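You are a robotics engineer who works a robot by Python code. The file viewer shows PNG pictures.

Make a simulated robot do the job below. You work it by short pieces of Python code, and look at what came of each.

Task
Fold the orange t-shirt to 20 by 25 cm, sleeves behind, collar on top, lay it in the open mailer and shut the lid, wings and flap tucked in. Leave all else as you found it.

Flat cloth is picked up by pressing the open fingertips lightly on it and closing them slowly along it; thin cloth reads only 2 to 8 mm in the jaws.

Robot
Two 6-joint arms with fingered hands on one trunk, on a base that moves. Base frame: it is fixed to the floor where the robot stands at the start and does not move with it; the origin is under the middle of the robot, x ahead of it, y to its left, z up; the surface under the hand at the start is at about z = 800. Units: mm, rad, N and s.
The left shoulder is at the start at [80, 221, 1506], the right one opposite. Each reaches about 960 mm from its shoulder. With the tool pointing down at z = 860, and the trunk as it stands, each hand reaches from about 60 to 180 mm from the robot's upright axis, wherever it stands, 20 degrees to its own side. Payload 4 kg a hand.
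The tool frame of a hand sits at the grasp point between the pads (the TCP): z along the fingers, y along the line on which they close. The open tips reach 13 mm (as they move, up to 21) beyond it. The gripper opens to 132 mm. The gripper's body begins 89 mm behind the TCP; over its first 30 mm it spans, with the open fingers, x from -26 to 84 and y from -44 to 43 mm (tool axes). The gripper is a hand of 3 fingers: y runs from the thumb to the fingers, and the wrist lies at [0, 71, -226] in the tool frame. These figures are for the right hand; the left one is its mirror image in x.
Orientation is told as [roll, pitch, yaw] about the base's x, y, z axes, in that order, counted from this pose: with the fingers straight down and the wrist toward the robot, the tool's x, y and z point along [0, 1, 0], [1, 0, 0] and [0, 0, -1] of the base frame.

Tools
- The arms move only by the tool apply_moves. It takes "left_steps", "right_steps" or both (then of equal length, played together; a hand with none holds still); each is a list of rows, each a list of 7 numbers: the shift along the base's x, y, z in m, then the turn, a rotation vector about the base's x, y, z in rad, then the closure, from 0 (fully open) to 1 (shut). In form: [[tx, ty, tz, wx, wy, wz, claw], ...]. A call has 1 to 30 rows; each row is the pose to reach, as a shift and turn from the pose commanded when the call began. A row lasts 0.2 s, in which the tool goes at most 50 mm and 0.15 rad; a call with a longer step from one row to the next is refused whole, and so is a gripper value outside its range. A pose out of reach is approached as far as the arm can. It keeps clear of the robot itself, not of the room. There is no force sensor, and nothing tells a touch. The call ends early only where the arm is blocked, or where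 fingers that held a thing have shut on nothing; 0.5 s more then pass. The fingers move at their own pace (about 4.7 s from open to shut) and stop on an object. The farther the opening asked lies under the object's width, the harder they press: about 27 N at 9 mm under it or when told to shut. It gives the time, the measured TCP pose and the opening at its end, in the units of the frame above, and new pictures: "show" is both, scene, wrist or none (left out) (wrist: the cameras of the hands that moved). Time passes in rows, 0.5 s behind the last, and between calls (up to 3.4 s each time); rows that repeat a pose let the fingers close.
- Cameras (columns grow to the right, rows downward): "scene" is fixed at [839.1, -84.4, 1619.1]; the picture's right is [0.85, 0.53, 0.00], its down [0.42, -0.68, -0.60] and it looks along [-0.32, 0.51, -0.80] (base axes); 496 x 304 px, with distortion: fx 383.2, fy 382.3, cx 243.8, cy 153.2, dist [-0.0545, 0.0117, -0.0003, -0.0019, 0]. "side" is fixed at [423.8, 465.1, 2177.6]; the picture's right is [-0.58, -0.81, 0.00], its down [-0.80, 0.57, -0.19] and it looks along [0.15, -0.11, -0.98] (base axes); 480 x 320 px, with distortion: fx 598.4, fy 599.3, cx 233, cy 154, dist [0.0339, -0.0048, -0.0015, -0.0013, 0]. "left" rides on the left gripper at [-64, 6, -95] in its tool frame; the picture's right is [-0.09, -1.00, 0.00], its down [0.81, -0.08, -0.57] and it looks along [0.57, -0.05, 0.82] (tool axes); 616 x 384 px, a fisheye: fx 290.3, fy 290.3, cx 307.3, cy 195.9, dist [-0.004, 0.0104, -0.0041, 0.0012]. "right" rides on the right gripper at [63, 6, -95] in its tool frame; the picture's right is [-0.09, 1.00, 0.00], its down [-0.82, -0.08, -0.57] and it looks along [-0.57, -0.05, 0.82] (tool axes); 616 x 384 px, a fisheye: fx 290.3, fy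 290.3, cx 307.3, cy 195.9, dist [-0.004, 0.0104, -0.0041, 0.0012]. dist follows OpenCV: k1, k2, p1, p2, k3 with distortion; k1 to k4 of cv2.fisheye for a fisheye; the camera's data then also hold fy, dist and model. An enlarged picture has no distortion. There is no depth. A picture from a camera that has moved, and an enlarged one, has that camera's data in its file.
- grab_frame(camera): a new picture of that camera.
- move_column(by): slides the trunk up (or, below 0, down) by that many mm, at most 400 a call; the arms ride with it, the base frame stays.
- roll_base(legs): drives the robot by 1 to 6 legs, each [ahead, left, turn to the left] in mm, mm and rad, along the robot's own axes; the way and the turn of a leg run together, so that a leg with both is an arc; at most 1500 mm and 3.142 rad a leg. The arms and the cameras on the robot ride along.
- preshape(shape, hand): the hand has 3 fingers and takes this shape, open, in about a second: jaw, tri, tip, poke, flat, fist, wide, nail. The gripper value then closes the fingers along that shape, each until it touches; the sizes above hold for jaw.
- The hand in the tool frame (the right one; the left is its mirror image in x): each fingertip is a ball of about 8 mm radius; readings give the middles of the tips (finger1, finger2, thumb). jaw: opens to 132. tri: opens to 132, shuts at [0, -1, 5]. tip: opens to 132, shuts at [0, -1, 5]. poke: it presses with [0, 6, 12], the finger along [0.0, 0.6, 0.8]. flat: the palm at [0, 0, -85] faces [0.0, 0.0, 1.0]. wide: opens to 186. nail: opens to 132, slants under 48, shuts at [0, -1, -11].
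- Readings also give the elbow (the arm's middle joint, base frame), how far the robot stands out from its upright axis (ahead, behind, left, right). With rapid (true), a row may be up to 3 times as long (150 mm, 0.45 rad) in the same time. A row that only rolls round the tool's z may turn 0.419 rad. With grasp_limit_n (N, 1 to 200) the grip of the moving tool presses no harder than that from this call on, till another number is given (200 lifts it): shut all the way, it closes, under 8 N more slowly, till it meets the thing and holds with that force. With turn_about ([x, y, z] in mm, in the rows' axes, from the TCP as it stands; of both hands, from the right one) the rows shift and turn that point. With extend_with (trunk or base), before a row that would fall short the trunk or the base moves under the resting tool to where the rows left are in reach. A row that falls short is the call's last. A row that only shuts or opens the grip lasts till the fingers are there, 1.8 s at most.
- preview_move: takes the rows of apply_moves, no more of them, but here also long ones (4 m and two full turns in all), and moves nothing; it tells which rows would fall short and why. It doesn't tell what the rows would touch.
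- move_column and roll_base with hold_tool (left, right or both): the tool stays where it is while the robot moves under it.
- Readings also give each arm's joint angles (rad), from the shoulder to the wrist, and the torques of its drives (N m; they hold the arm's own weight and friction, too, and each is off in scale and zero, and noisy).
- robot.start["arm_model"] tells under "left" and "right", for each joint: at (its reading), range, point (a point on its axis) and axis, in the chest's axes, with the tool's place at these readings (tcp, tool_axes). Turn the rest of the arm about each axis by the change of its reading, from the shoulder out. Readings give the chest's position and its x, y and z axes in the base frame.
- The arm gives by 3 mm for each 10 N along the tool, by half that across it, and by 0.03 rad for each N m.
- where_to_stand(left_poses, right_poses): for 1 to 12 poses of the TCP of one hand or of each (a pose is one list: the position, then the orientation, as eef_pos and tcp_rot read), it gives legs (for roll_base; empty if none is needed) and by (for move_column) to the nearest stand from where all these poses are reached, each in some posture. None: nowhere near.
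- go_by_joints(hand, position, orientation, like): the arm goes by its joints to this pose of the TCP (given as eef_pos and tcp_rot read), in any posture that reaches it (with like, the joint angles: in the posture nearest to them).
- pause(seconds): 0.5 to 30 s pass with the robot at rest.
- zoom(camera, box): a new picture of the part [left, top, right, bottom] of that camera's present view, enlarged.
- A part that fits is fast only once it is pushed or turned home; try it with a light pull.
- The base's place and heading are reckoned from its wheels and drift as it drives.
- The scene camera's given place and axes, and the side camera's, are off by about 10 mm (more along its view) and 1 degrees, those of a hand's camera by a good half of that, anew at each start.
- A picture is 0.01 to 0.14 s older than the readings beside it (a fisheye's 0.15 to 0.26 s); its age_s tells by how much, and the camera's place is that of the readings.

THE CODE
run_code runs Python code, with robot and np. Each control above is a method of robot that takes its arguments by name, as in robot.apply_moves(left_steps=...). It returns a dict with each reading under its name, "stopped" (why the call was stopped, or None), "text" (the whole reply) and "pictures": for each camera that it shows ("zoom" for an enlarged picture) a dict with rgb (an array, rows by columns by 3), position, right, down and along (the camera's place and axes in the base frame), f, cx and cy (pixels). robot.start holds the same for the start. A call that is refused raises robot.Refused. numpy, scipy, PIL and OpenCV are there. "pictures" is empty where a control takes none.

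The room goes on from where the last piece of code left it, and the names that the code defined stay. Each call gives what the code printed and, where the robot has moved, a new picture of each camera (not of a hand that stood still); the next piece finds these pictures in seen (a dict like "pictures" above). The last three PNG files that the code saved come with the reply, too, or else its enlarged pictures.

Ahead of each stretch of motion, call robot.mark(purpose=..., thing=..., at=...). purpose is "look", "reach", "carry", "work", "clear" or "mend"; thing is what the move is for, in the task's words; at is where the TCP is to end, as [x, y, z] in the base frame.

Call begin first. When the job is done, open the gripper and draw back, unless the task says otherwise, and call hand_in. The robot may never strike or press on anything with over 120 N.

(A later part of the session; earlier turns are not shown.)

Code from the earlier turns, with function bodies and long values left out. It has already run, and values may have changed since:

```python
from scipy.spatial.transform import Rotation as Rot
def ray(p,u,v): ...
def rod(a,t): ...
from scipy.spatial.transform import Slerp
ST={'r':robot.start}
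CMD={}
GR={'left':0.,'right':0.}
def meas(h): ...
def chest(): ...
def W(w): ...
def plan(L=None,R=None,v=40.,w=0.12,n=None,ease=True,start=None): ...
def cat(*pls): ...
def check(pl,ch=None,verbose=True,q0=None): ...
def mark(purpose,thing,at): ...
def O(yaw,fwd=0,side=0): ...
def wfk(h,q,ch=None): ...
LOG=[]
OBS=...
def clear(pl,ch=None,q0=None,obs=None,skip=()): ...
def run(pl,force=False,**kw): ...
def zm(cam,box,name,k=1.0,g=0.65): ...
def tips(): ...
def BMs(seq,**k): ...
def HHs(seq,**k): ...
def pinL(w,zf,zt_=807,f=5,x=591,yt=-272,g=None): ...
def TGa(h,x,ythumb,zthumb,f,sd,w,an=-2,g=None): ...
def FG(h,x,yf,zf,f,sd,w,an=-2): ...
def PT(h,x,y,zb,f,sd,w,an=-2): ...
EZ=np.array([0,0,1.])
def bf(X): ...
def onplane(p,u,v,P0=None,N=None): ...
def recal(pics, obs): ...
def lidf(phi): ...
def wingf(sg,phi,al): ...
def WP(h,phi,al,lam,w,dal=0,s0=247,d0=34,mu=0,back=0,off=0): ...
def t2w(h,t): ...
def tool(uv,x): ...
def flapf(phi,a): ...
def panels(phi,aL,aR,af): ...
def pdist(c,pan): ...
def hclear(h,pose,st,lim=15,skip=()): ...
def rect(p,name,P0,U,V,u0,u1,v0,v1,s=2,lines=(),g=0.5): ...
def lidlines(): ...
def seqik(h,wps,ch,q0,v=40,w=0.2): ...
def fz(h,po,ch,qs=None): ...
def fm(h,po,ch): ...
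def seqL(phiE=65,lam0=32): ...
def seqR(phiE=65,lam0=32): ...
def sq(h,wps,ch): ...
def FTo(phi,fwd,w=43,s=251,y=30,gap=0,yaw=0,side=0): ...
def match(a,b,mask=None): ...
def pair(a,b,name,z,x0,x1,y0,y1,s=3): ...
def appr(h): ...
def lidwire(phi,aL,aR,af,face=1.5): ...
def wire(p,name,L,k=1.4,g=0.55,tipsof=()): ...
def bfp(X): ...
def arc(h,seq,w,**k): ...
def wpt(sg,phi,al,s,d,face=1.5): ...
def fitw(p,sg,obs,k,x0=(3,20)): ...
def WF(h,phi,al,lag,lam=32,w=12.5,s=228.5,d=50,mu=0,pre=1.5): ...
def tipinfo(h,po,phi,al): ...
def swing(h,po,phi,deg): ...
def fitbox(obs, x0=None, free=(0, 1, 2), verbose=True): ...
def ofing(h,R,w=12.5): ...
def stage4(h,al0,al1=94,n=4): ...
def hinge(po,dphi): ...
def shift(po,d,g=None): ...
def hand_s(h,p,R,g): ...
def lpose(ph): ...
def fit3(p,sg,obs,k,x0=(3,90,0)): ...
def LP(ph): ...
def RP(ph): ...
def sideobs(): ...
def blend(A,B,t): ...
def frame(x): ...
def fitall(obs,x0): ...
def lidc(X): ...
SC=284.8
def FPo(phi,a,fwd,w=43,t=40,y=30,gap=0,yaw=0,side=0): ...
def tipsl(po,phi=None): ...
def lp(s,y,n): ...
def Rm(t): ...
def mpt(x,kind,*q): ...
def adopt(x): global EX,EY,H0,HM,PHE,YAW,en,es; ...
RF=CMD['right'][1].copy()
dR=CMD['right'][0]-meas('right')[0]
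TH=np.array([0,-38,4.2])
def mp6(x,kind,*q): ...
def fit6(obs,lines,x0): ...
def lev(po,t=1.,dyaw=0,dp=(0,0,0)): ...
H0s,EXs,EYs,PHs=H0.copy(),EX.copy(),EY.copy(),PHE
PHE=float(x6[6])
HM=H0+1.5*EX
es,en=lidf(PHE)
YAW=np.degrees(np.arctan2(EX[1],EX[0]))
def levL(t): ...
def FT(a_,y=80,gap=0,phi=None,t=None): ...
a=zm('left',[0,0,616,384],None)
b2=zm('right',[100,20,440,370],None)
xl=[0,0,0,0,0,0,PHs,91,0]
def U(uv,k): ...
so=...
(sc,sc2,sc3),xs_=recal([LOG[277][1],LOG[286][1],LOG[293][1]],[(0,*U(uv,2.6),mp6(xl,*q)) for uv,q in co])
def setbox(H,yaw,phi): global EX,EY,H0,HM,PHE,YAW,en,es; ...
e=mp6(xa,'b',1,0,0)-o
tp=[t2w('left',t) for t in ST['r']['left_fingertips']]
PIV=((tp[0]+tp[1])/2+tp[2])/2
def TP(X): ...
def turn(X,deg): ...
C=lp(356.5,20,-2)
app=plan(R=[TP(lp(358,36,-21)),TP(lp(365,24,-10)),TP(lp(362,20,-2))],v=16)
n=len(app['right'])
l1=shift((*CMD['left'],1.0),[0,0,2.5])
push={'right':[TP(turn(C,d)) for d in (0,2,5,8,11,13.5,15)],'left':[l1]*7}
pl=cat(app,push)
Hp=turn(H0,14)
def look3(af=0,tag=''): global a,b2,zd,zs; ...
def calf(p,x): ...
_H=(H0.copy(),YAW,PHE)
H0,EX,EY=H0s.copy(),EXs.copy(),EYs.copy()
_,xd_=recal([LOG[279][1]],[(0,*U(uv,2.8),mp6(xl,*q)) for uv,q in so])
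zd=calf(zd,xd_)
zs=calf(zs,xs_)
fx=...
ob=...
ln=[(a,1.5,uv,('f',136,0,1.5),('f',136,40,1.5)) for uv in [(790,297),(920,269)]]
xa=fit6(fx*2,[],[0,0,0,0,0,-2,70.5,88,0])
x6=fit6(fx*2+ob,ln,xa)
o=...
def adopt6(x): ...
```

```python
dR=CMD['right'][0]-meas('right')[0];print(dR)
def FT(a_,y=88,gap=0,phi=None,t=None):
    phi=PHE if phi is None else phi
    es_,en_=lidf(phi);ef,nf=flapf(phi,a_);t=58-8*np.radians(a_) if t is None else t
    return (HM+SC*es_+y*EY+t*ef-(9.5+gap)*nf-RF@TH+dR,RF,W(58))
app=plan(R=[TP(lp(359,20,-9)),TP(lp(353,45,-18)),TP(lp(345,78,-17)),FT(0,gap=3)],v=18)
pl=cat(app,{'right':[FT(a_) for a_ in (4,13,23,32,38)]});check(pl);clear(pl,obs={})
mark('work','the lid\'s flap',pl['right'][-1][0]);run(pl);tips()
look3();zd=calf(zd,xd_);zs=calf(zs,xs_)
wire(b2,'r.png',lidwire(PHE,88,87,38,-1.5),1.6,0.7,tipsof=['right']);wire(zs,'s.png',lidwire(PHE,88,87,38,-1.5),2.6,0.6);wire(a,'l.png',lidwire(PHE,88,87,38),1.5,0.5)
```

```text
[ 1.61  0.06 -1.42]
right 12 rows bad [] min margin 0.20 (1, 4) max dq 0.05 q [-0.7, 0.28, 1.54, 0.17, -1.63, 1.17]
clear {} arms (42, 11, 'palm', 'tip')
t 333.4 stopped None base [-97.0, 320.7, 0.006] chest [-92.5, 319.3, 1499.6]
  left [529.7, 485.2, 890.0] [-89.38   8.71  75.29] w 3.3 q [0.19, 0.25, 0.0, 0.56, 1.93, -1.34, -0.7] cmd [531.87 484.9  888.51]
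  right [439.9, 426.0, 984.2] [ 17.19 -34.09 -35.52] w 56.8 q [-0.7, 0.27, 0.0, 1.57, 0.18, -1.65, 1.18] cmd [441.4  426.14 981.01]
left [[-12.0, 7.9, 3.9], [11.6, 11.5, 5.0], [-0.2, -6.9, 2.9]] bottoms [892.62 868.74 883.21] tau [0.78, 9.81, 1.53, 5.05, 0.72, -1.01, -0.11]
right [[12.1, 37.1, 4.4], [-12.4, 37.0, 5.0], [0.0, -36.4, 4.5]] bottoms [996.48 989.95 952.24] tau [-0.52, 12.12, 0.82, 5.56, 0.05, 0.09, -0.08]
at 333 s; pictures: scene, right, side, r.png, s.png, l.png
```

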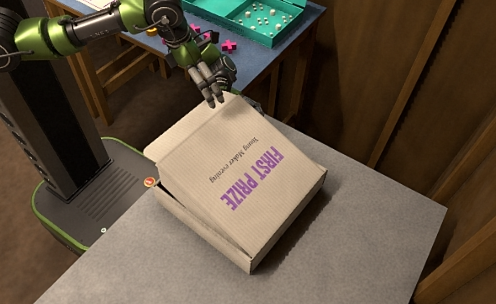

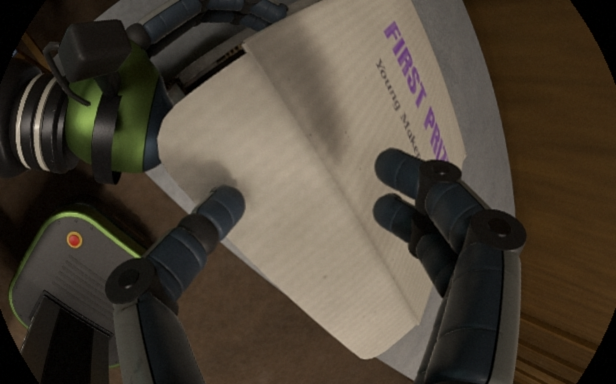

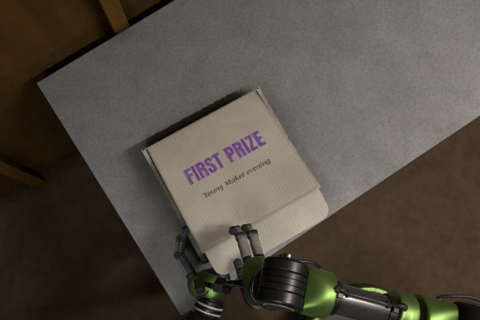

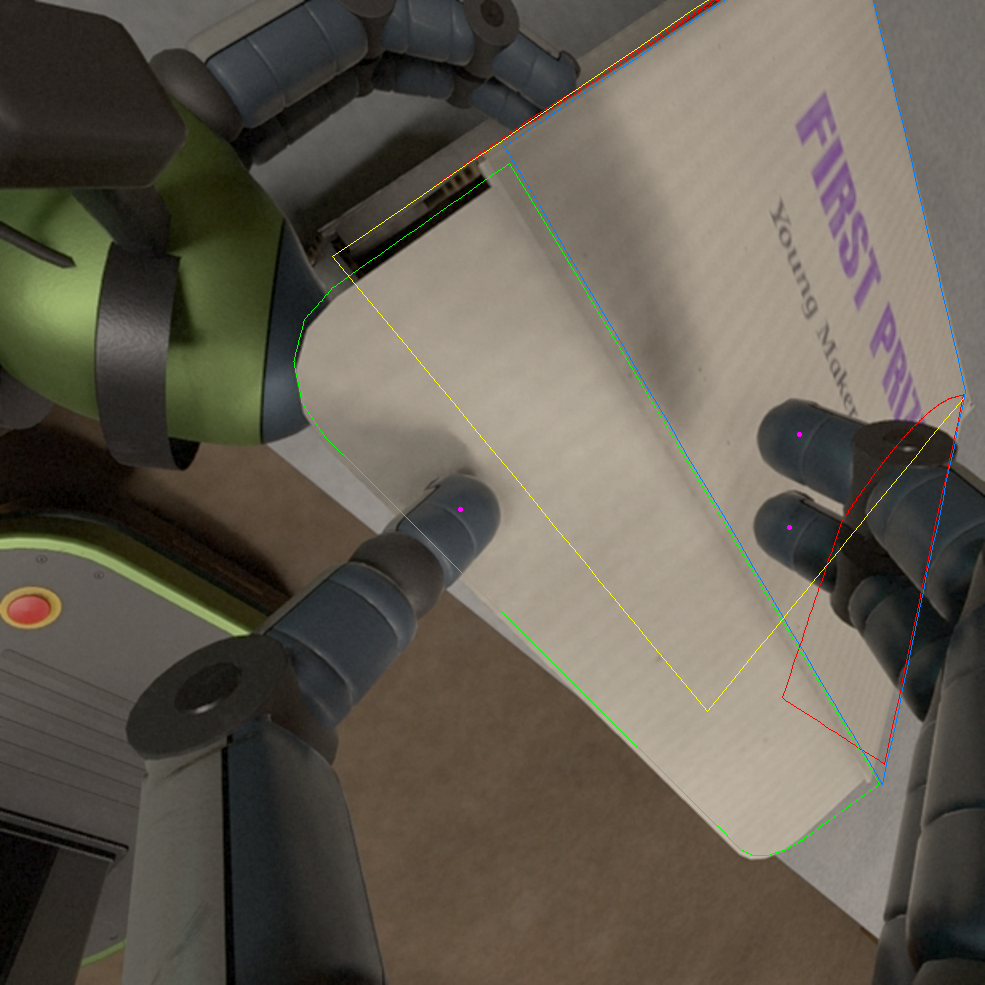

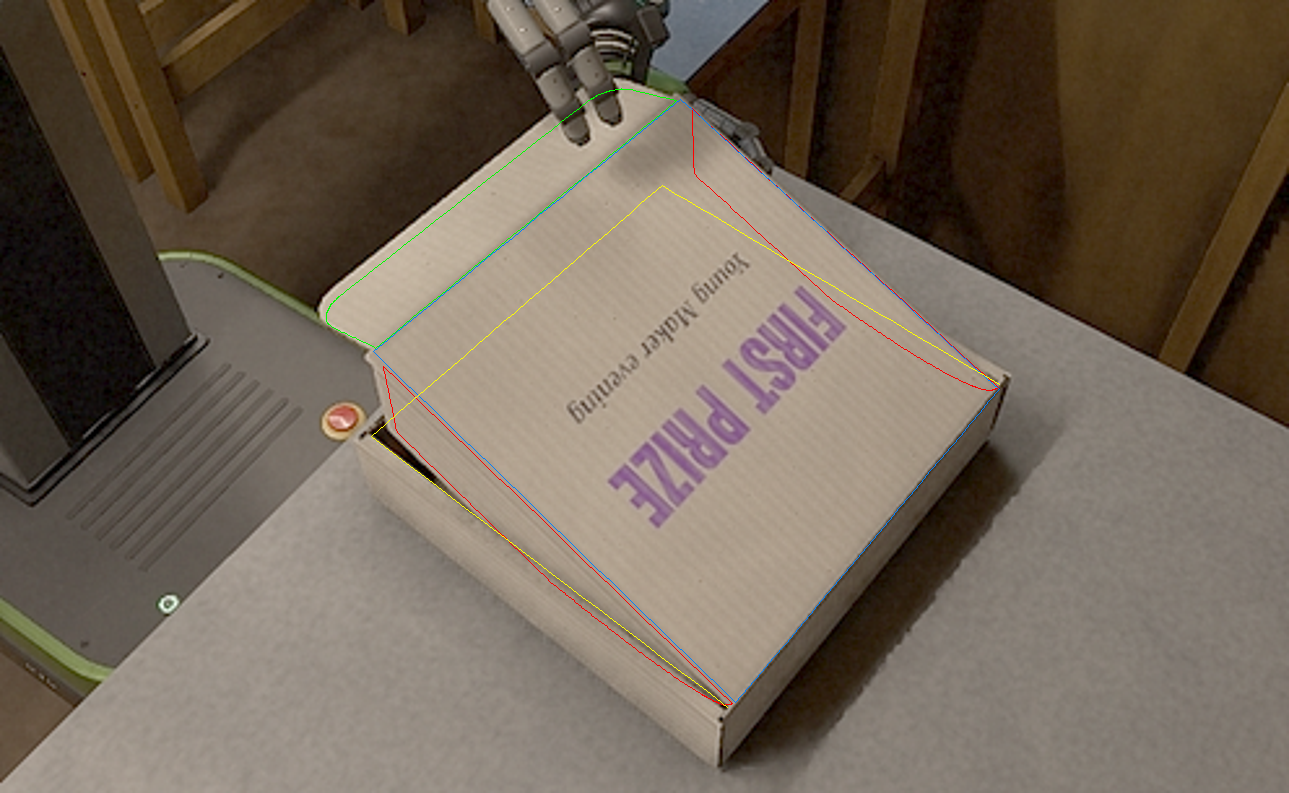

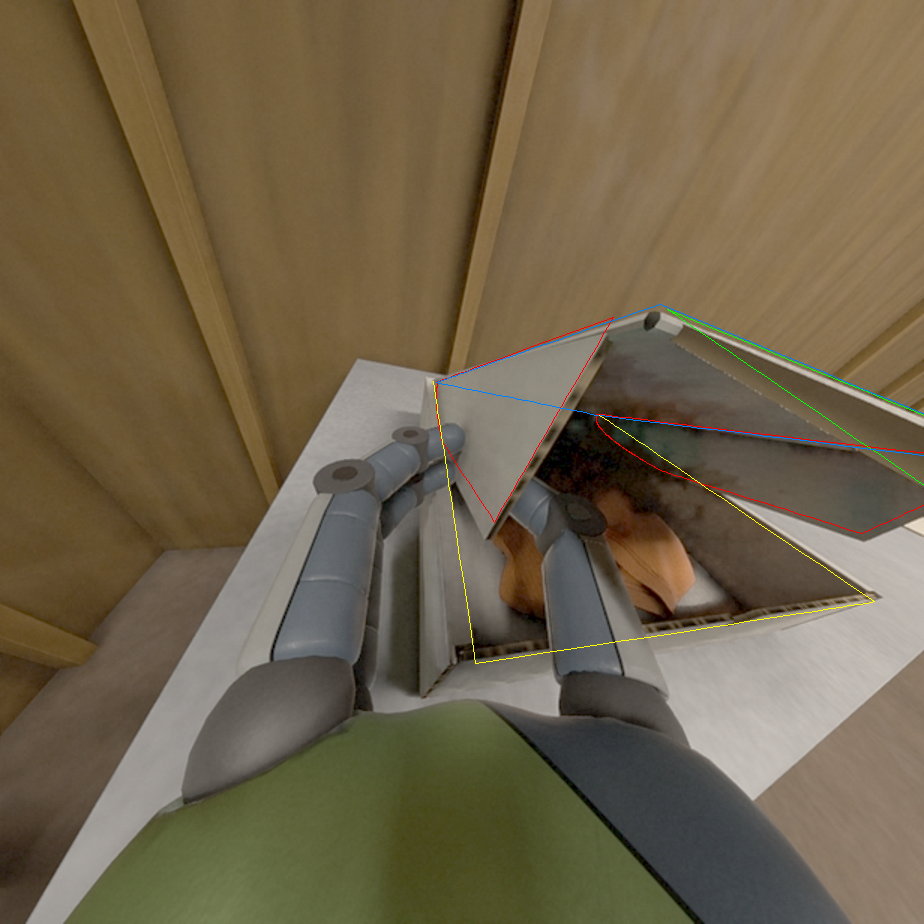

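```python
pl={'right':[FT(a_) for a_ in (42,49,57,64,68)]};check(pl);clear(pl,obs={})
mark('work','the lid\'s flap',pl['right'][-1][0]);run(pl);tips()
look3();zd=calf(zd,xd_);zs=calf(zs,xs_)
wire(b2,'r.png',lidwire(PHE+0.5,88,87,64,-1.5),1.6,0.7,tipsof=['right']);wire(zd,'d.png',lidwire(PHE+0.5,88,87,64,-1.5),2.6,0.7);wire(a,'l.png',lidwire(PHE+0.5,88,87,64),1.5,0.5)
```

```text
right 5 rows bad [] min margin 0.39 (0, 4) max dq 0.04 q [-0.68, 0.3, 1.45, 0.17, -1.56, 1.14]
clear {} arms (30, 4, 'palm', 'fing')
t 335.1 stopped None base [-97.0, 320.7, 0.006] chest [-92.6, 319.4, 1499.6]
  left [529.8, 485.2, 890.2] [-89.38   8.71  75.17] w 3.3 q [0.19, 0.25, 0.0, 0.56, 1.93, -1.34, -0.7] cmd [531.87 484.9  888.51]
  right [453.0, 424.9, 961.5] [ 17.19 -33.98 -35.41] w 60.7 q [-0.68, 0.29, 0.0, 1.48, 0.18, -1.58, 1.14] cmd [454.81 424.85 958.53]
left [[-12.5, 8.8, 3.3], [11.6, 11.5, 5.0], [0.4, -5.9, 2.4]] bottoms [893.19 868.94 882.67] tau [0.64, 10.31, 1.26, 4.61, 0.94, -1.0, -0.12]
right [[12.1, 37.1, 4.4], [-12.4, 37.0, 5.0], [0.5, -41.2, 3.8]] bottoms [973.71 967.18 927.59] tau [1.34, 13.91, 0.25, 6.09, -0.56, 0.37, -0.03]
at 335 s; pictures: scene, right, side, r.png, d.png, l.png
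```

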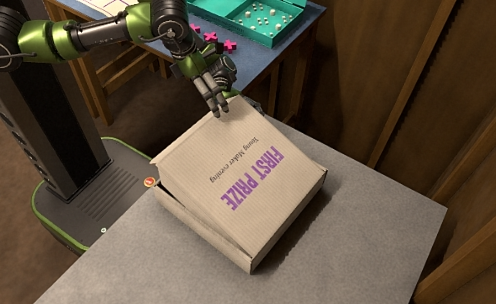

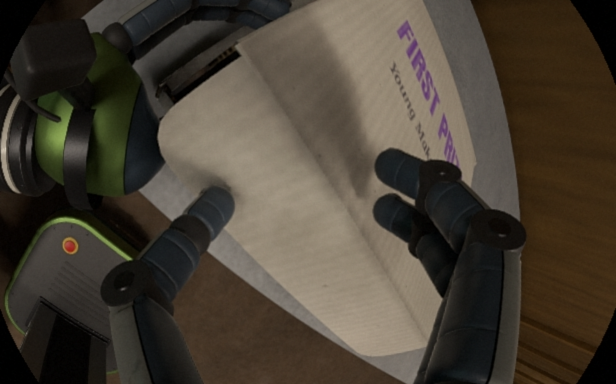

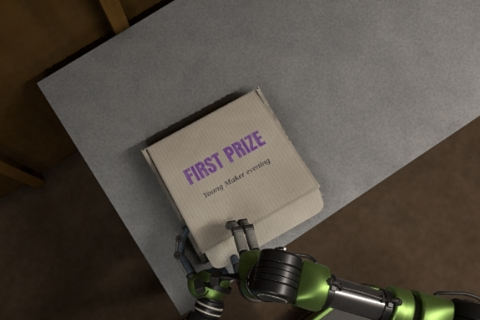

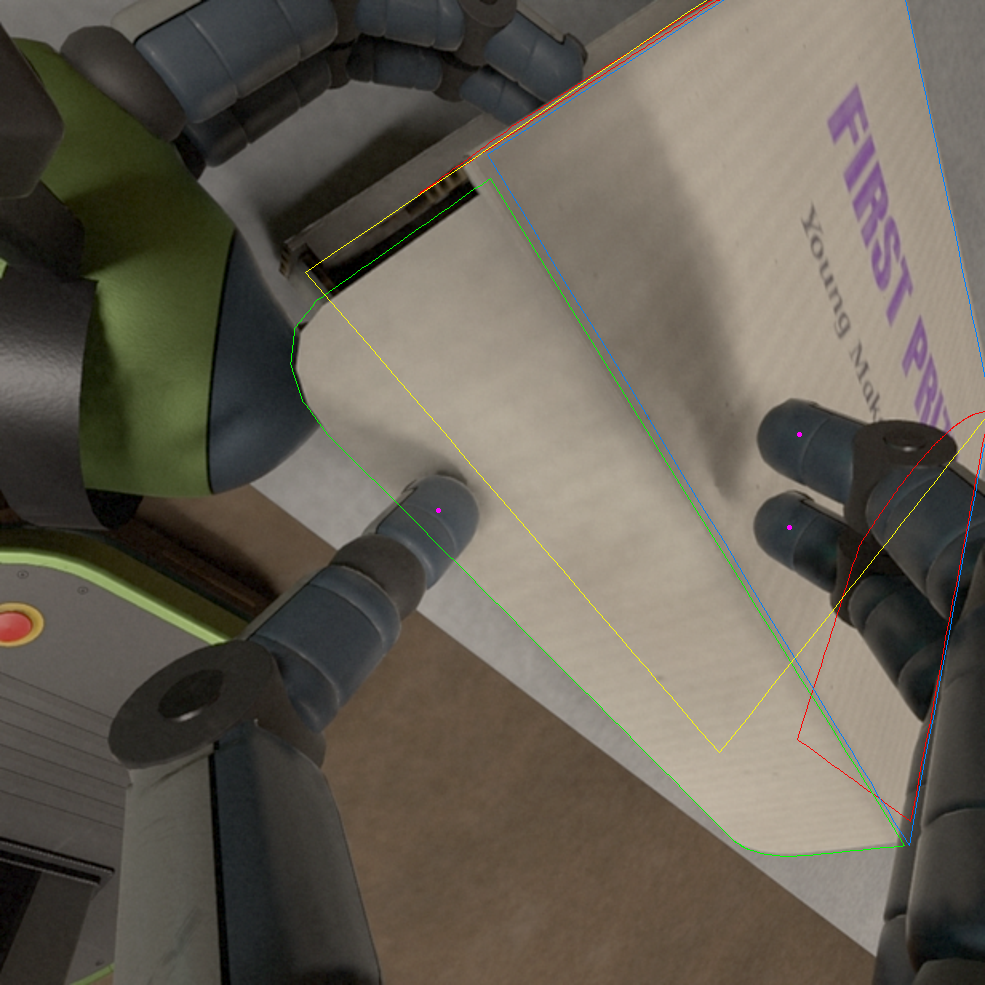

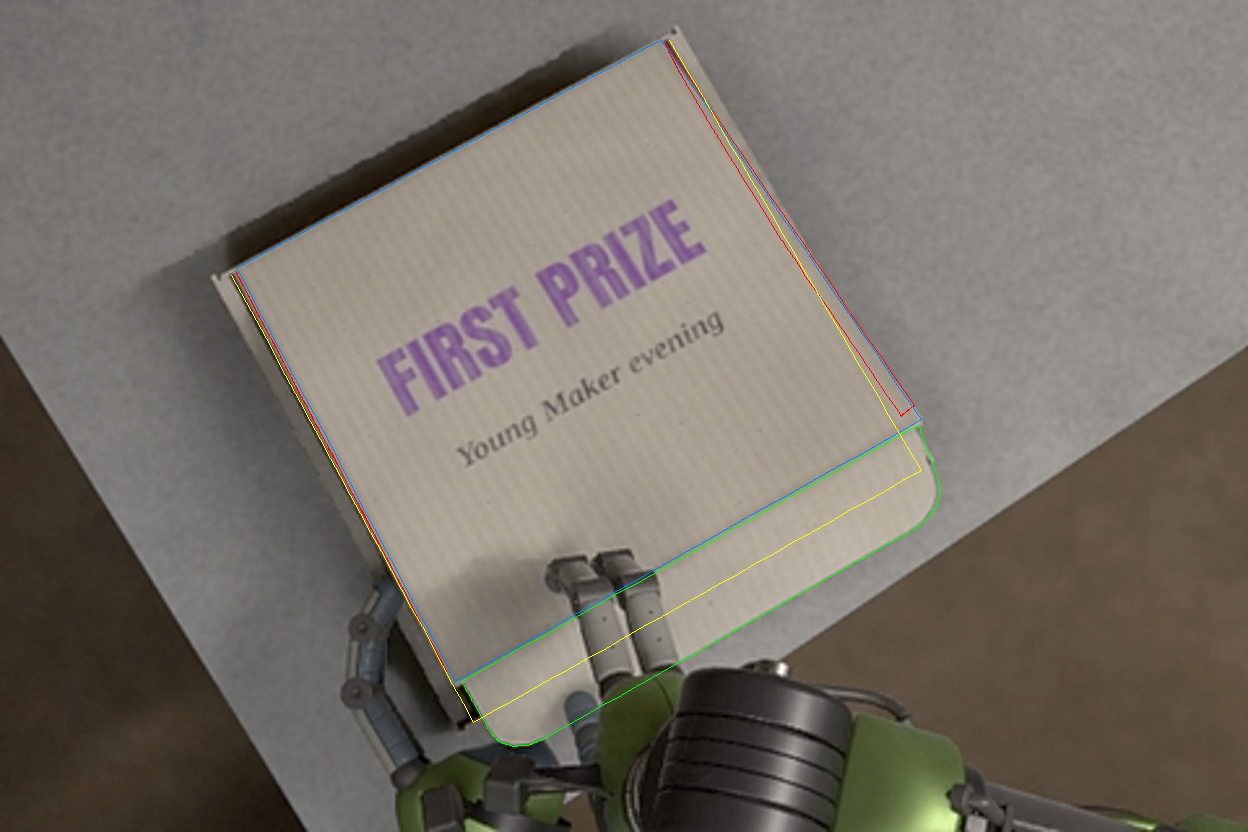

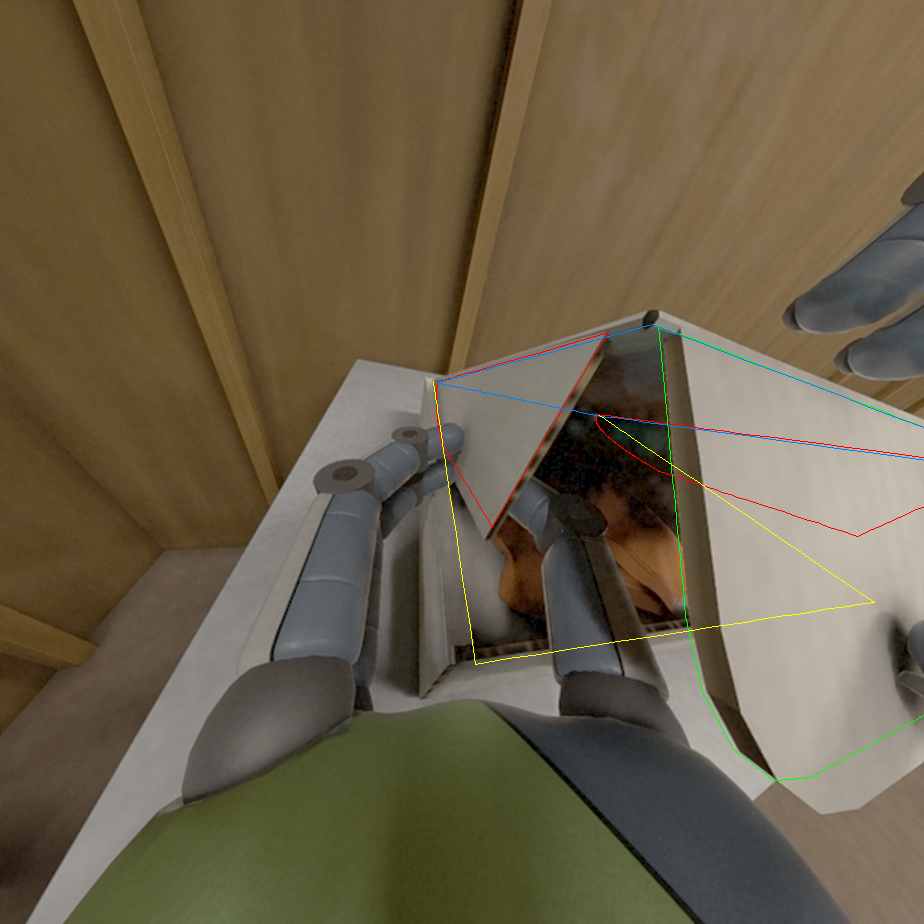

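```python
PHE+=0.5;es,en=lidf(PHE)
ps=calf(zm('scene',[0,0,496,304],None),xs_);C_,d_=ray(ps,241,92);print('side table corner',[ (C_+d_*((y-C_[1])/d_[1])).round(0) for y in (700,714,740)])
def bp(hz,y,z): return H0-hz*EX+y*EY+z*EZ
dL=CMD['left'][0]-meas('left')[0];print(dL,bfp(t2w('left',ST['r']['left_fingertips'][2])))
def RL(mu,pitch): return rod([0,0,1],np.radians(YAW-mu))@O(90,90-pitch)
def LT(X,R,w=20): return (X-R@np.array([0,-(w/2+8.5),4.]),R,W(w))
Rc=CMD['left'][1];z=Rc[:,2];print('now mu',np.degrees(np.arctan2(-z@EY,z@EX)),'pitch',np.degrees(-np.arcsin(z[2])),'roll',np.degrees(np.arcsin(Rc[2,1])))
for mu,pt in ((18,10),(24,12),(30,14)):
    po=LT(bp(272,149,8),RL(mu,pt));q=fz('left',po,chest());pts=wfk('left',q,None)[2]
    print(mu,pt,fm('left',po,chest()),'wrist',pts[4].round(0))
    for ph,af in ((PHE,40),(PHE,70),(PHE,90),(PHE,103),(75,103),(78,103),(80.5,103),(82,95)): print('   ',ph,af,hclear('left',po,(ph,87,87,af),lim=12,skip=[('sideL','thtip')]))
```

```text
side table corner [array([344., 700., 770.]), array([335., 714., 755.]), array([318., 740., 728.])]
[ 2.07 -0.3  -1.69] [-209.07  133.64   24.17]
now mu 9.542569960417461 pitch 0.7721456438589747 roll -8.818393798151732
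18 10 0.554 wrist [298. 672. 914.]
    70.33948566523537 40 {'sideL': (-0.7, 'thd'), 'front': (0.2, 'thd')}
    70.33948566523537 70 {'sideL': (-0.7, 'thd'), 'front': (0.2, 'thd')}
    70.33948566523537 90 {'sideL': (-0.7, 'thd'), 'front': (0.2, 'thd')}
    70.33948566523537 103 {'sideL': (-0.7, 'thd'), 'front': (0.2, 'thd')}
    75 103 {'wL': (5.8, 'thtip'), 'flap': (9.2, 'thd'), 'sideL': (-0.7, 'thd'), 'front': (0.2, 'thd')}
    78 103 {'wL': (4.2, 'thtip'), 'flap': (3.2, 'thd'), 'sideL': (-0.7, 'thd'), 'front': (0.2, 'thd')}
    80.5 103 {'wL': (2.7, 'thtip'), 'flap': (1.6, 'thd'), 'sideL': (-0.7, 'thd'), 'front': (0.2, 'thd')}
    82 95 {'wL': (1.8, 'thtip'), 'flap': (0.7, 'thd'), 'sideL': (-0.7, 'thd'), 'front': (0.2, 'thd')}
24 12 0.464 wrist [318. 688. 922.]
    70.33948566523537 40 {'sideL': (-0.5, 'thd'), 'front': (0.7, 'thd')}
    70.33948566523537 70 {'sideL': (-0.5, 'thd'), 'front': (0.7, 'thd')}
    70.33948566523537 90 {'sideL': (-0.5, 'thd'), 'front': (0.7, 'thd')}
    70.33948566523537 103 {'sideL': (-0.5, 'thd'), 'front': (0.7, 'thd')}
    75 103 {'wL': (5.8, 'thtip'), 'flap': (9.7, 'thd'), 'sideL': (-0.5, 'thd'), 'front': (0.7, 'thd')}
    78 103 {'wL': (4.2, 'thtip'), 'flap': (3.9, 'thd'), 'sideL': (-0.5, 'thd'), 'front': (0.7, 'thd')}
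    80.5 103 {'wL': (2.7, 'thtip'), 'flap': (2.4, 'thd'), 'sideL': (-0.5, 'thd'), 'front': (0.7, 'thd')}
    82 95 {'wL': (1.8, 'thtip'), 'flap': (2.2, 'thd'), 'sideL': (-0.5, 'thd'), 'front': (0.7, 'thd')}
30 14 0.384 wrist [340. 702. 930.]
    70.33948566523537 40 {'sideL': (-0.2, 'thd'), 'front': (1.1, 'thd')}
    70.33948566523537 70 {'sideL': (-0.2, 'thd'), 'front': (1.1, 'thd')}
    70.33948566523537 90 {'sideL': (-0.2, 'thd'), 'front': (1.1, 'thd')}
    70.33948566523537 103 {'sideL': (-0.2, 'thd'), 'front': (1.1, 'thd')}
    75 103 {'wL': (5.8, 'thtip'), 'flap': (10.2, 'thd'), 'sideL': (-0.2, 'thd'), 'front': (1.1, 'thd')}
    78 103 {'wL': (4.2, 'thtip'), 'flap': (4.5, 'thd'), 'sideL': (-0.2, 'thd'), 'front': (1.1, 'thd')}
    80.5 103 {'wL': (2.7, 'thtip'), 'flap': (3.1, 'thd'), 'sideL': (-0.2, 'thd'), 'front': (1.1, 'thd')}
    82 95 {'wL': (1.8, 'thtip'), 'flap': (3.2, 'thd'), 'sideL': (-0.2, 'thd'), 'front': (1.1, 'thd')}
at 335 s; pictures: 641_zoom.png
```

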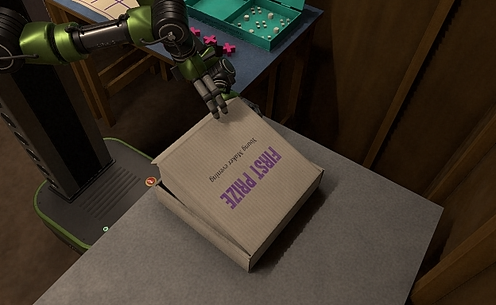

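```python
Rn=RL(24,18);cL=(*CMD['left'],GR['left'])
def Rb(t): return Slerp([0,1],Rot.from_matrix([Rc,Rn]))(t).as_matrix()
l_open=(cL[0]+np.array([0,0,3.]),Rc,W(20))
wl=[shift(LT(bp(*X),Rb(t)),dL) for X,t in (((243,121.5,27),0.15),((272,127,25),0.5),((277,142,20),0.85),((272,150,13),1))]
back={'right':[FT(a_) for a_ in (62,52,42,34,30)]};back['left']=[cL]*4+[(l_open[0],Rc,cL[2])]
op={'left':[l_open],'right':[back['right'][-1]]}
go=plan(L=wl,v=14,w=0.08,start={'left':[l_open]});go['right']=[back['right'][-1]]*len(go['left'])
pl=cat(cat(back,op),go);check(pl);clear(pl,obs={'table':OBS['table']})
for po in [l_open]+go['left']: print(hclear('left',shift(po,-dL),(PHE,88,87,45),lim=8))
```

```text
left 16 rows bad [] min margin 0.44 (0, 2) max dq 0.10 q [0.4, 0.12, 1.0, 1.32, -1.53, -0.25]
right 16 rows bad [] min margin 0.37 (4, 4) max dq 0.03 q [-0.71, 0.28, 1.56, 0.17, -1.64, 1.18]
clear {('left', 'table'): (17, 0, 'wrist')} arms (34, 0, 'palm', 'fing')
{'wL': (4.5, 'f2tip'), 'sideL': (4.0, 'f2tip')}
{'wL': (4.6, 'f2tip'), 'sideL': (3.8, 'f2tip')}
{'wL': (5.4, 'f2tip'), 'sideL': (3.5, 'f2tip')}
{'wL': (7.5, 'f2tip'), 'sideL': (3.1, 'f2tip')}
{'sideL': (3.4, 'f2tip')}
{'wL': (7.6, 'thtip'), 'sideL': (5.0, 'f2tip')}
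{'sideL': (6.9, 'f2tip')}
{}
{}
{'sideL': (5.9, 'thtip')}
{'sideL': (3.4, 'thtip'), 'front': (7.1, 'thd')}
at 335 s; pictures: none, as the robot has not moved
```

```python
mark('clear','the lid\'s left wing',l_open[0]);run(cat(back,op),grasp_limit_n=200);tips()
look3();zd=calf(zd,xd_);zs=calf(zs,xs_)
wire(b2,'r.png',lidwire(PHE,88,87,40,-1.5),1.6,0.7,tipsof=['right']);wire(zs,'s.png',lidwire(PHE,88,87,40,-1.5),2.6,0.7);wire(a,'l.png',lidwire(PHE,88,87,40),1.5,0.5)
```

```text
t 338.4 stopped None base [-96.9, 320.7, 0.006] chest [-92.0, 319.7, 1499.6]
  left [530.4, 484.9, 892.6] [-89.32   9.    75.23] w 20.1 q [0.19, 0.24, 0.0, 0.59, 1.93, -1.33, -0.68] cmd [531.87 484.9  891.51]
  right [438.0, 426.1, 986.7] [ 17.07 -34.38 -35.47] w 57.8 q [-0.7, 0.26, 0.0, 1.59, 0.17, -1.65, 1.18] cmd [438.99 426.37 985.46]
left [[-11.3, 16.2, 5.0], [12.8, 18.4, 5.7], [1.0, -18.8, 4.1]] bottoms [893.17 869.01 886.5 ] tau [-0.31, 11.36, 1.94, 4.77, 0.75, -0.64, -0.22]
right [[12.1, 37.1, 4.4], [-12.4, 37.0, 5.0], [-0.7, -38.1, 4.1]] bottoms [999.11 992.64 953.78] tau [-0.18, 14.56, 0.27, 7.58, 0.13, 0.06, 0.09]
at 338 s; pictures: scene, right, left, side, r.png, s.png, l.png
```

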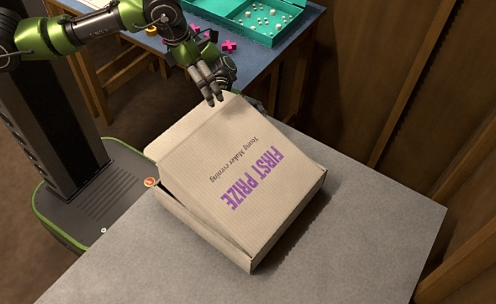

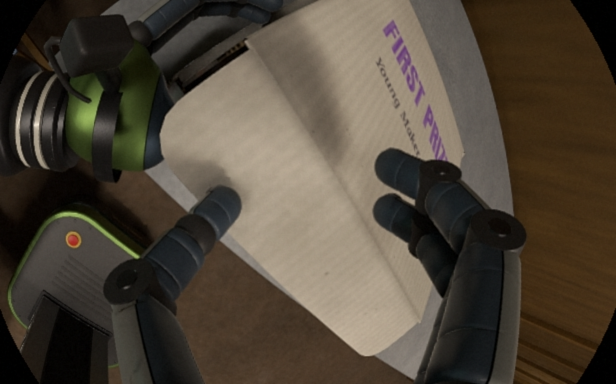

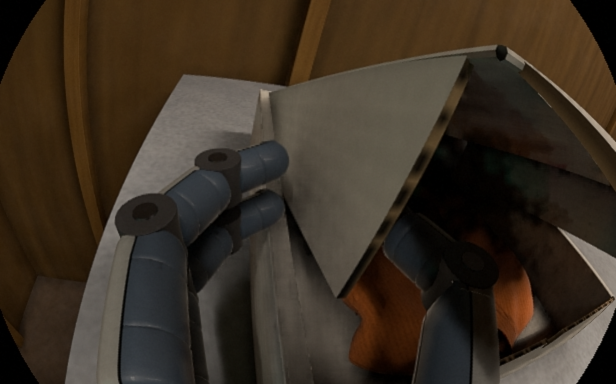

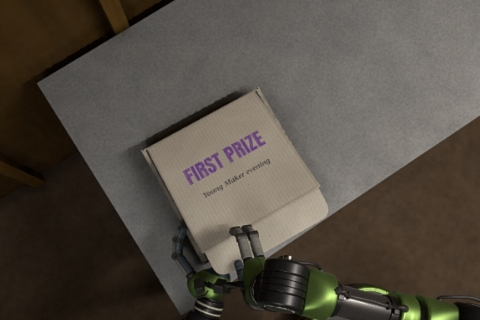

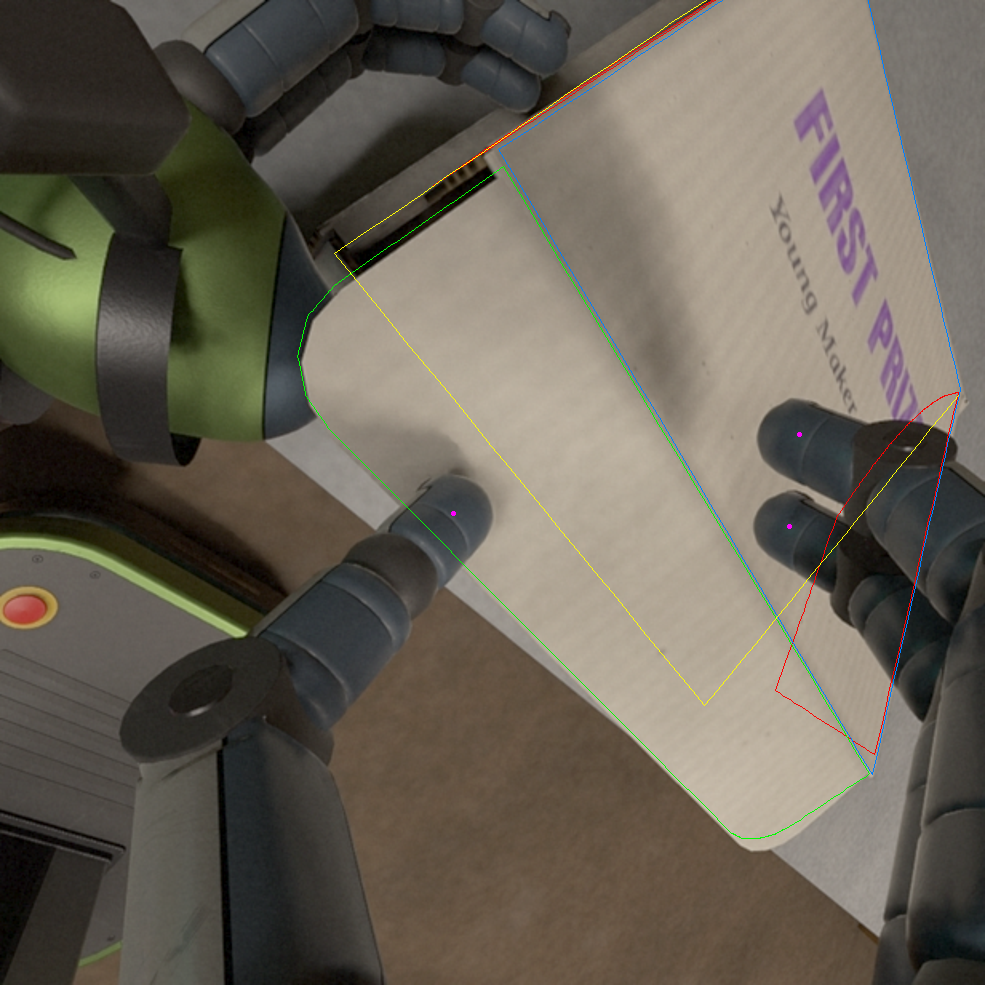

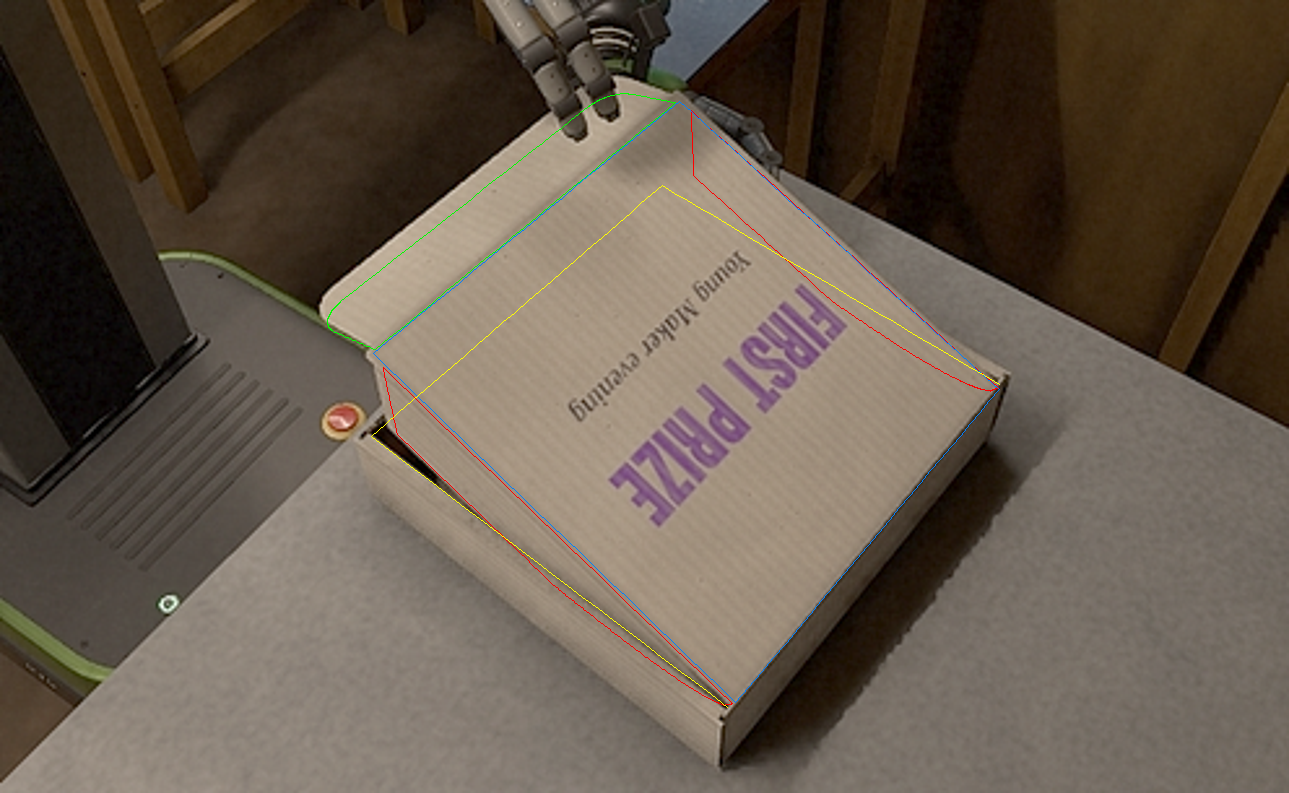

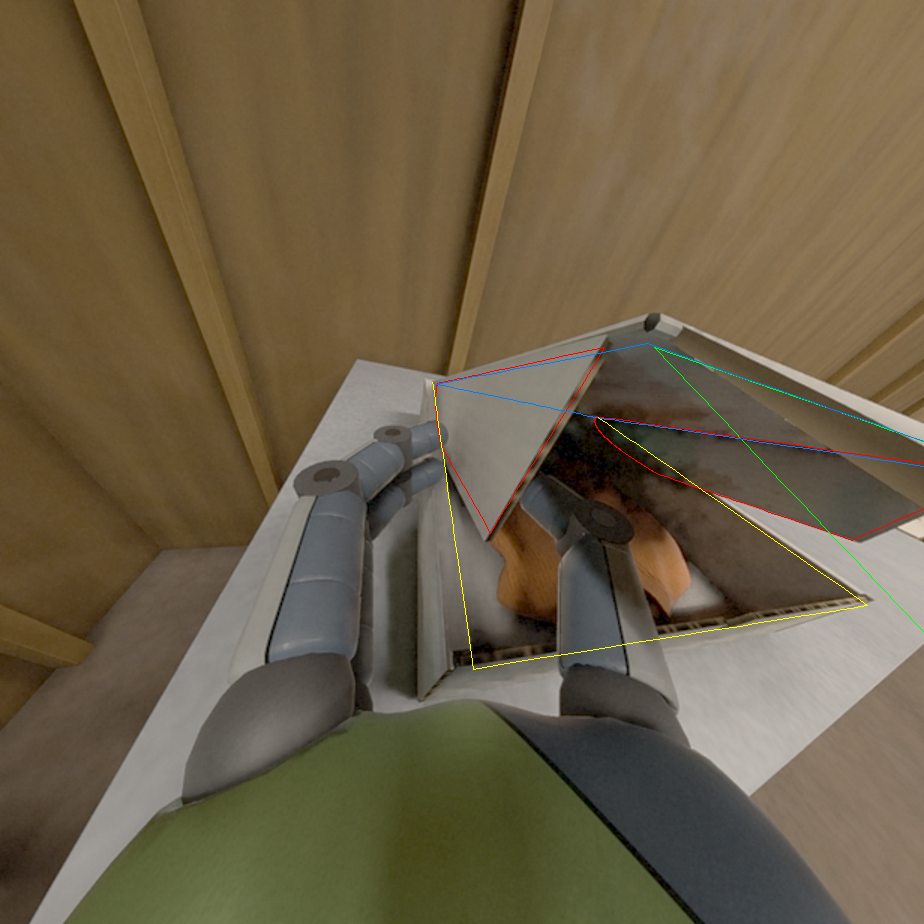

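```python
mark('reach','the mailer\'s side wall',go['left'][-1][0]);run({'left':go['left']});tips()
a=zm('left',[200,90,480,330],None);wire(a,'l.png',lidwire(PHE-0.4,88,87,32),1.7,0.5,tipsof=['left'])
b2=zm('right',[100,0,340,200],None);wire(b2,'r.png',lidwire(PHE-0.4,88,87,32,-1.5),1.6,0.6,tipsof=['left'])
print(bfp(t2w('left',ST['r']['left_fingertips'][2])))
```

```text
t 340.9 stopped None base [-97.0, 320.7, 0.006] chest [-92.1, 320.0, 1499.7]
  left [475.7, 519.4, 880.3] [-72.31   0.11  60.5 ] w 20.5 q [0.4, 0.1, 0.0, 1.03, 1.33, -1.54, -0.24] cmd [477.39 518.85 879.04]
  right [438.1, 426.4, 986.5] [ 17.07 -34.38 -35.47] w 57.4 q [-0.7, 0.26, 0.0, 1.58, 0.17, -1.65, 1.18] cmd [438.99 426.37 985.46]
left [[-11.3, 16.2, 5.0], [12.8, 18.4, 5.7], [1.0, -18.8, 4.1]] bottoms [881.51 858.34 870.14] tau [0.73, 9.05, 1.23, 5.01, 0.48, -0.31, -0.05]
right [[12.1, 37.1, 4.4], [-12.4, 37.0, 5.0], [-0.7, -38.1, 4.1]] bottoms [998.91 992.44 953.58] tau [-0.32, 14.3, 0.25, 8.55, -0.2, 0.17, 0.04]
[-271.96  150.08   11.64]
at 341 s; pictures: scene, left, side, l.png, r.png
```

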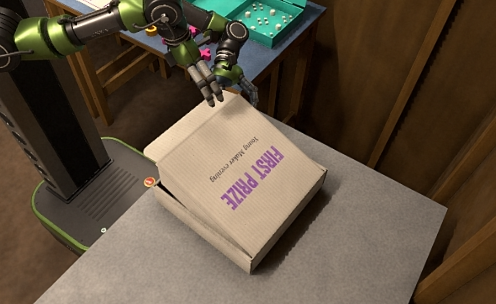

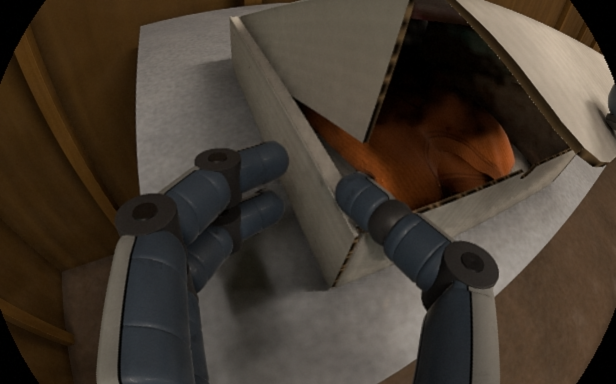

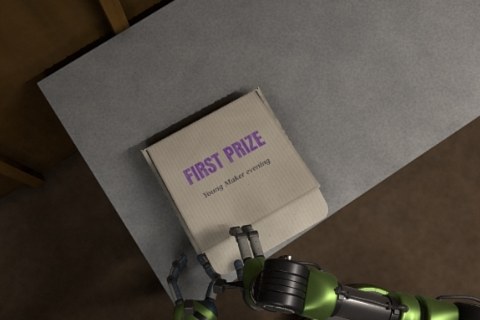

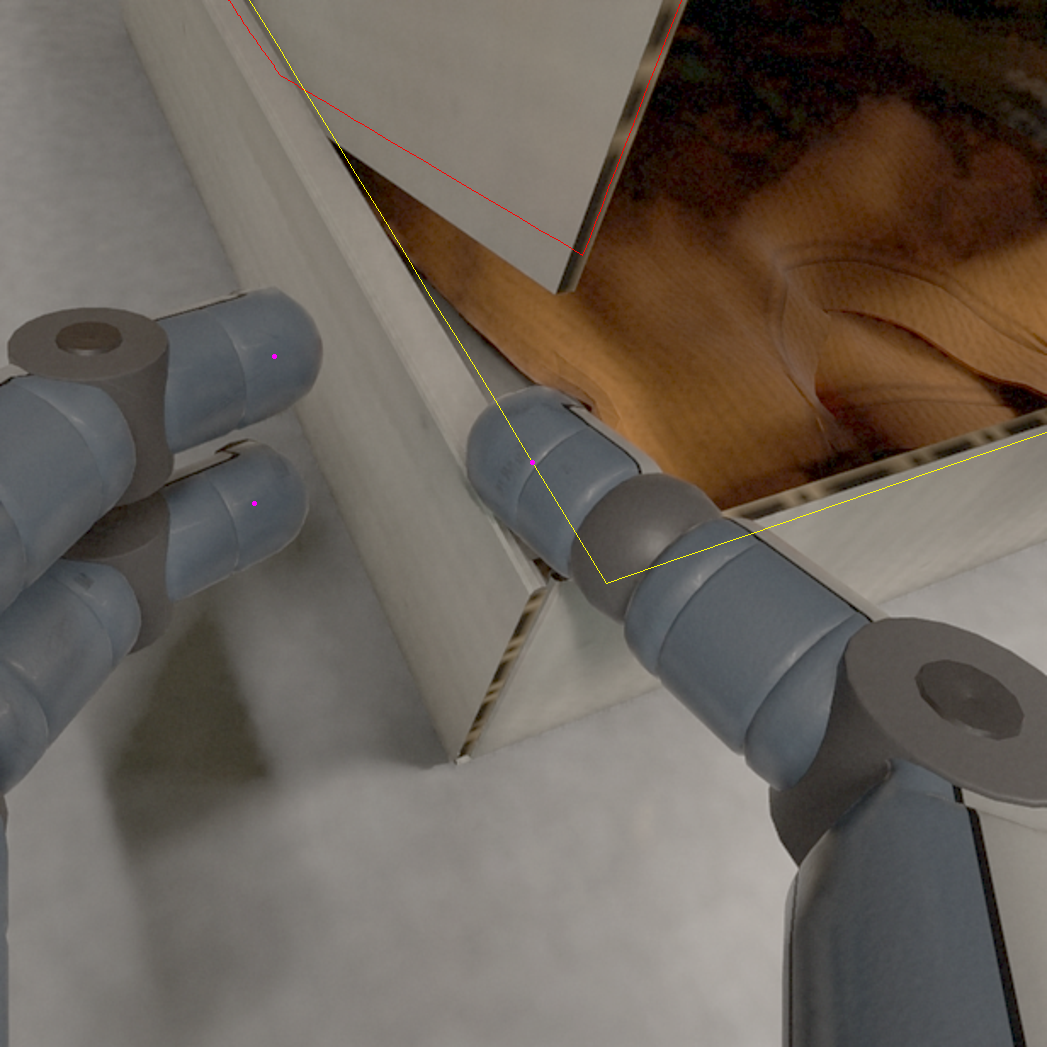

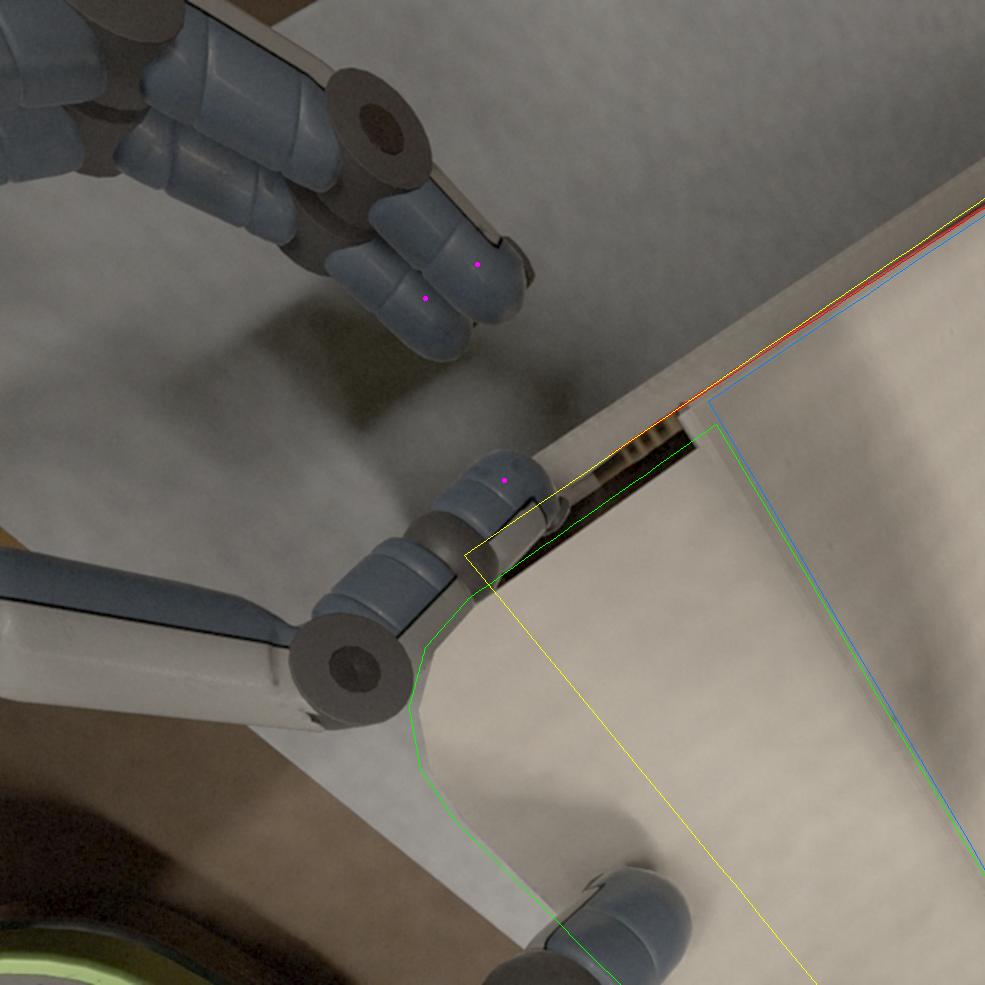

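```python
PHE-=0.4;es,en=lidf(PHE)
cL=(*CMD['left'],GR['left']);pr=shift(cL,[0,0,-8]+0.8*EY)
mark('work','the mailer\'s side wall',pr[0]);run({'left':[shift(cL,[0,0,-4]+0.8*EY),pr]});tips()
print(bfp(t2w('left',ST['r']['left_fingertips'][2])))
pl={'right':[FT(a_) for a_ in (34,42,52,61,68,72)]};check(pl);clear(pl,obs={})
mark('work','the lid\'s flap',pl['right'][-1][0]);run(pl);tips()
look3();zd=calf(zd,xd_);zs=calf(zs,xs_)
wire(b2,'r.png',lidwire(PHE,88,87,68,-1.5),1.6,0.7,tipsof=['right']);wire(zs,'s.png',lidwire(PHE,88,87,68,-1.5),2.6,0.7);wire(a,'l.png',lidwire(PHE,88,87,68),1.7,0.5)
```

```text
t 341.8 stopped None base [-97.0, 320.6, 0.004] chest [-95.0, 318.9, 1499.9]
  left [476.3, 519.8, 878.6] [-72.88   0.52  60.39] w 20.8 q [0.4, 0.12, 0.0, 0.98, 1.34, -1.54, -0.27] cmd [477.47 519.65 871.04]
  right [437.0, 425.6, 986.8] [ 17.19 -34.38 -35.58] w 57.4 q [-0.7, 0.27, 0.0, 1.58, 0.17, -1.65, 1.18] cmd [438.99 426.37 985.46]
left [[-11.3, 16.2, 5.0], [12.8, 18.4, 5.7], [0.5, -20.2, 3.7]] bottoms [879.78 856.52 869.21] tau [1.52, 3.96, 1.65, 0.42, -2.75, 1.39, 1.19]
right [[12.1, 37.1, 4.4], [-12.4, 37.0, 5.0], [-0.7, -38.1, 4.1]] bottoms [999.23 992.73 953.88] tau [0.53, 15.79, 1.12, 8.29, 0.03, 0.18, -0.14]
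[-272.21  149.35   10.71]
right 6 rows bad [] min margin 0.37 (0, 4) max dq 0.04 q [-0.68, 0.31, 1.42, 0.17, -1.55, 1.13]
clear {} arms (46, 5, 'fing', 'tip')
t 343.5 stopped None base [-97.0, 320.7, 0.006] chest [-95.4, 318.9, 1499.7]
  left [475.9, 519.7, 878.7] [-72.88   0.63  60.28] w 19.1 q [0.4, 0.12, 0.0, 0.98, 1.34, -1.54, -0.27] cmd [477.47 519.65 871.04]
  right [454.5, 424.0, 958.0] [ 17.07 -34.21 -35.52] w 58.4 q [-0.68, 0.29, 0.0, 1.46, 0.18, -1.56, 1.14] cmd [457.19 424.62 955.75]
left [[-11.3, 16.2, 5.0], [12.8, 18.4, 5.7], [0.0, -18.7, 4.1]] bottoms [879.85 856.59 869.7 ] tau [1.14, 4.36, 1.32, 0.57, -2.68, 1.72, 1.1]
right [[12.1, 37.1, 4.4], [-12.4, 37.0, 5.0], [-0.8, -39.3, 4.0]] bottoms [970.32 963.84 924.55] tau [1.36, 16.87, 0.88, 8.03, -0.42, 0.5, -0.07]
at 343 s; pictures: scene, right, side, r.png, s.png, l.png
```

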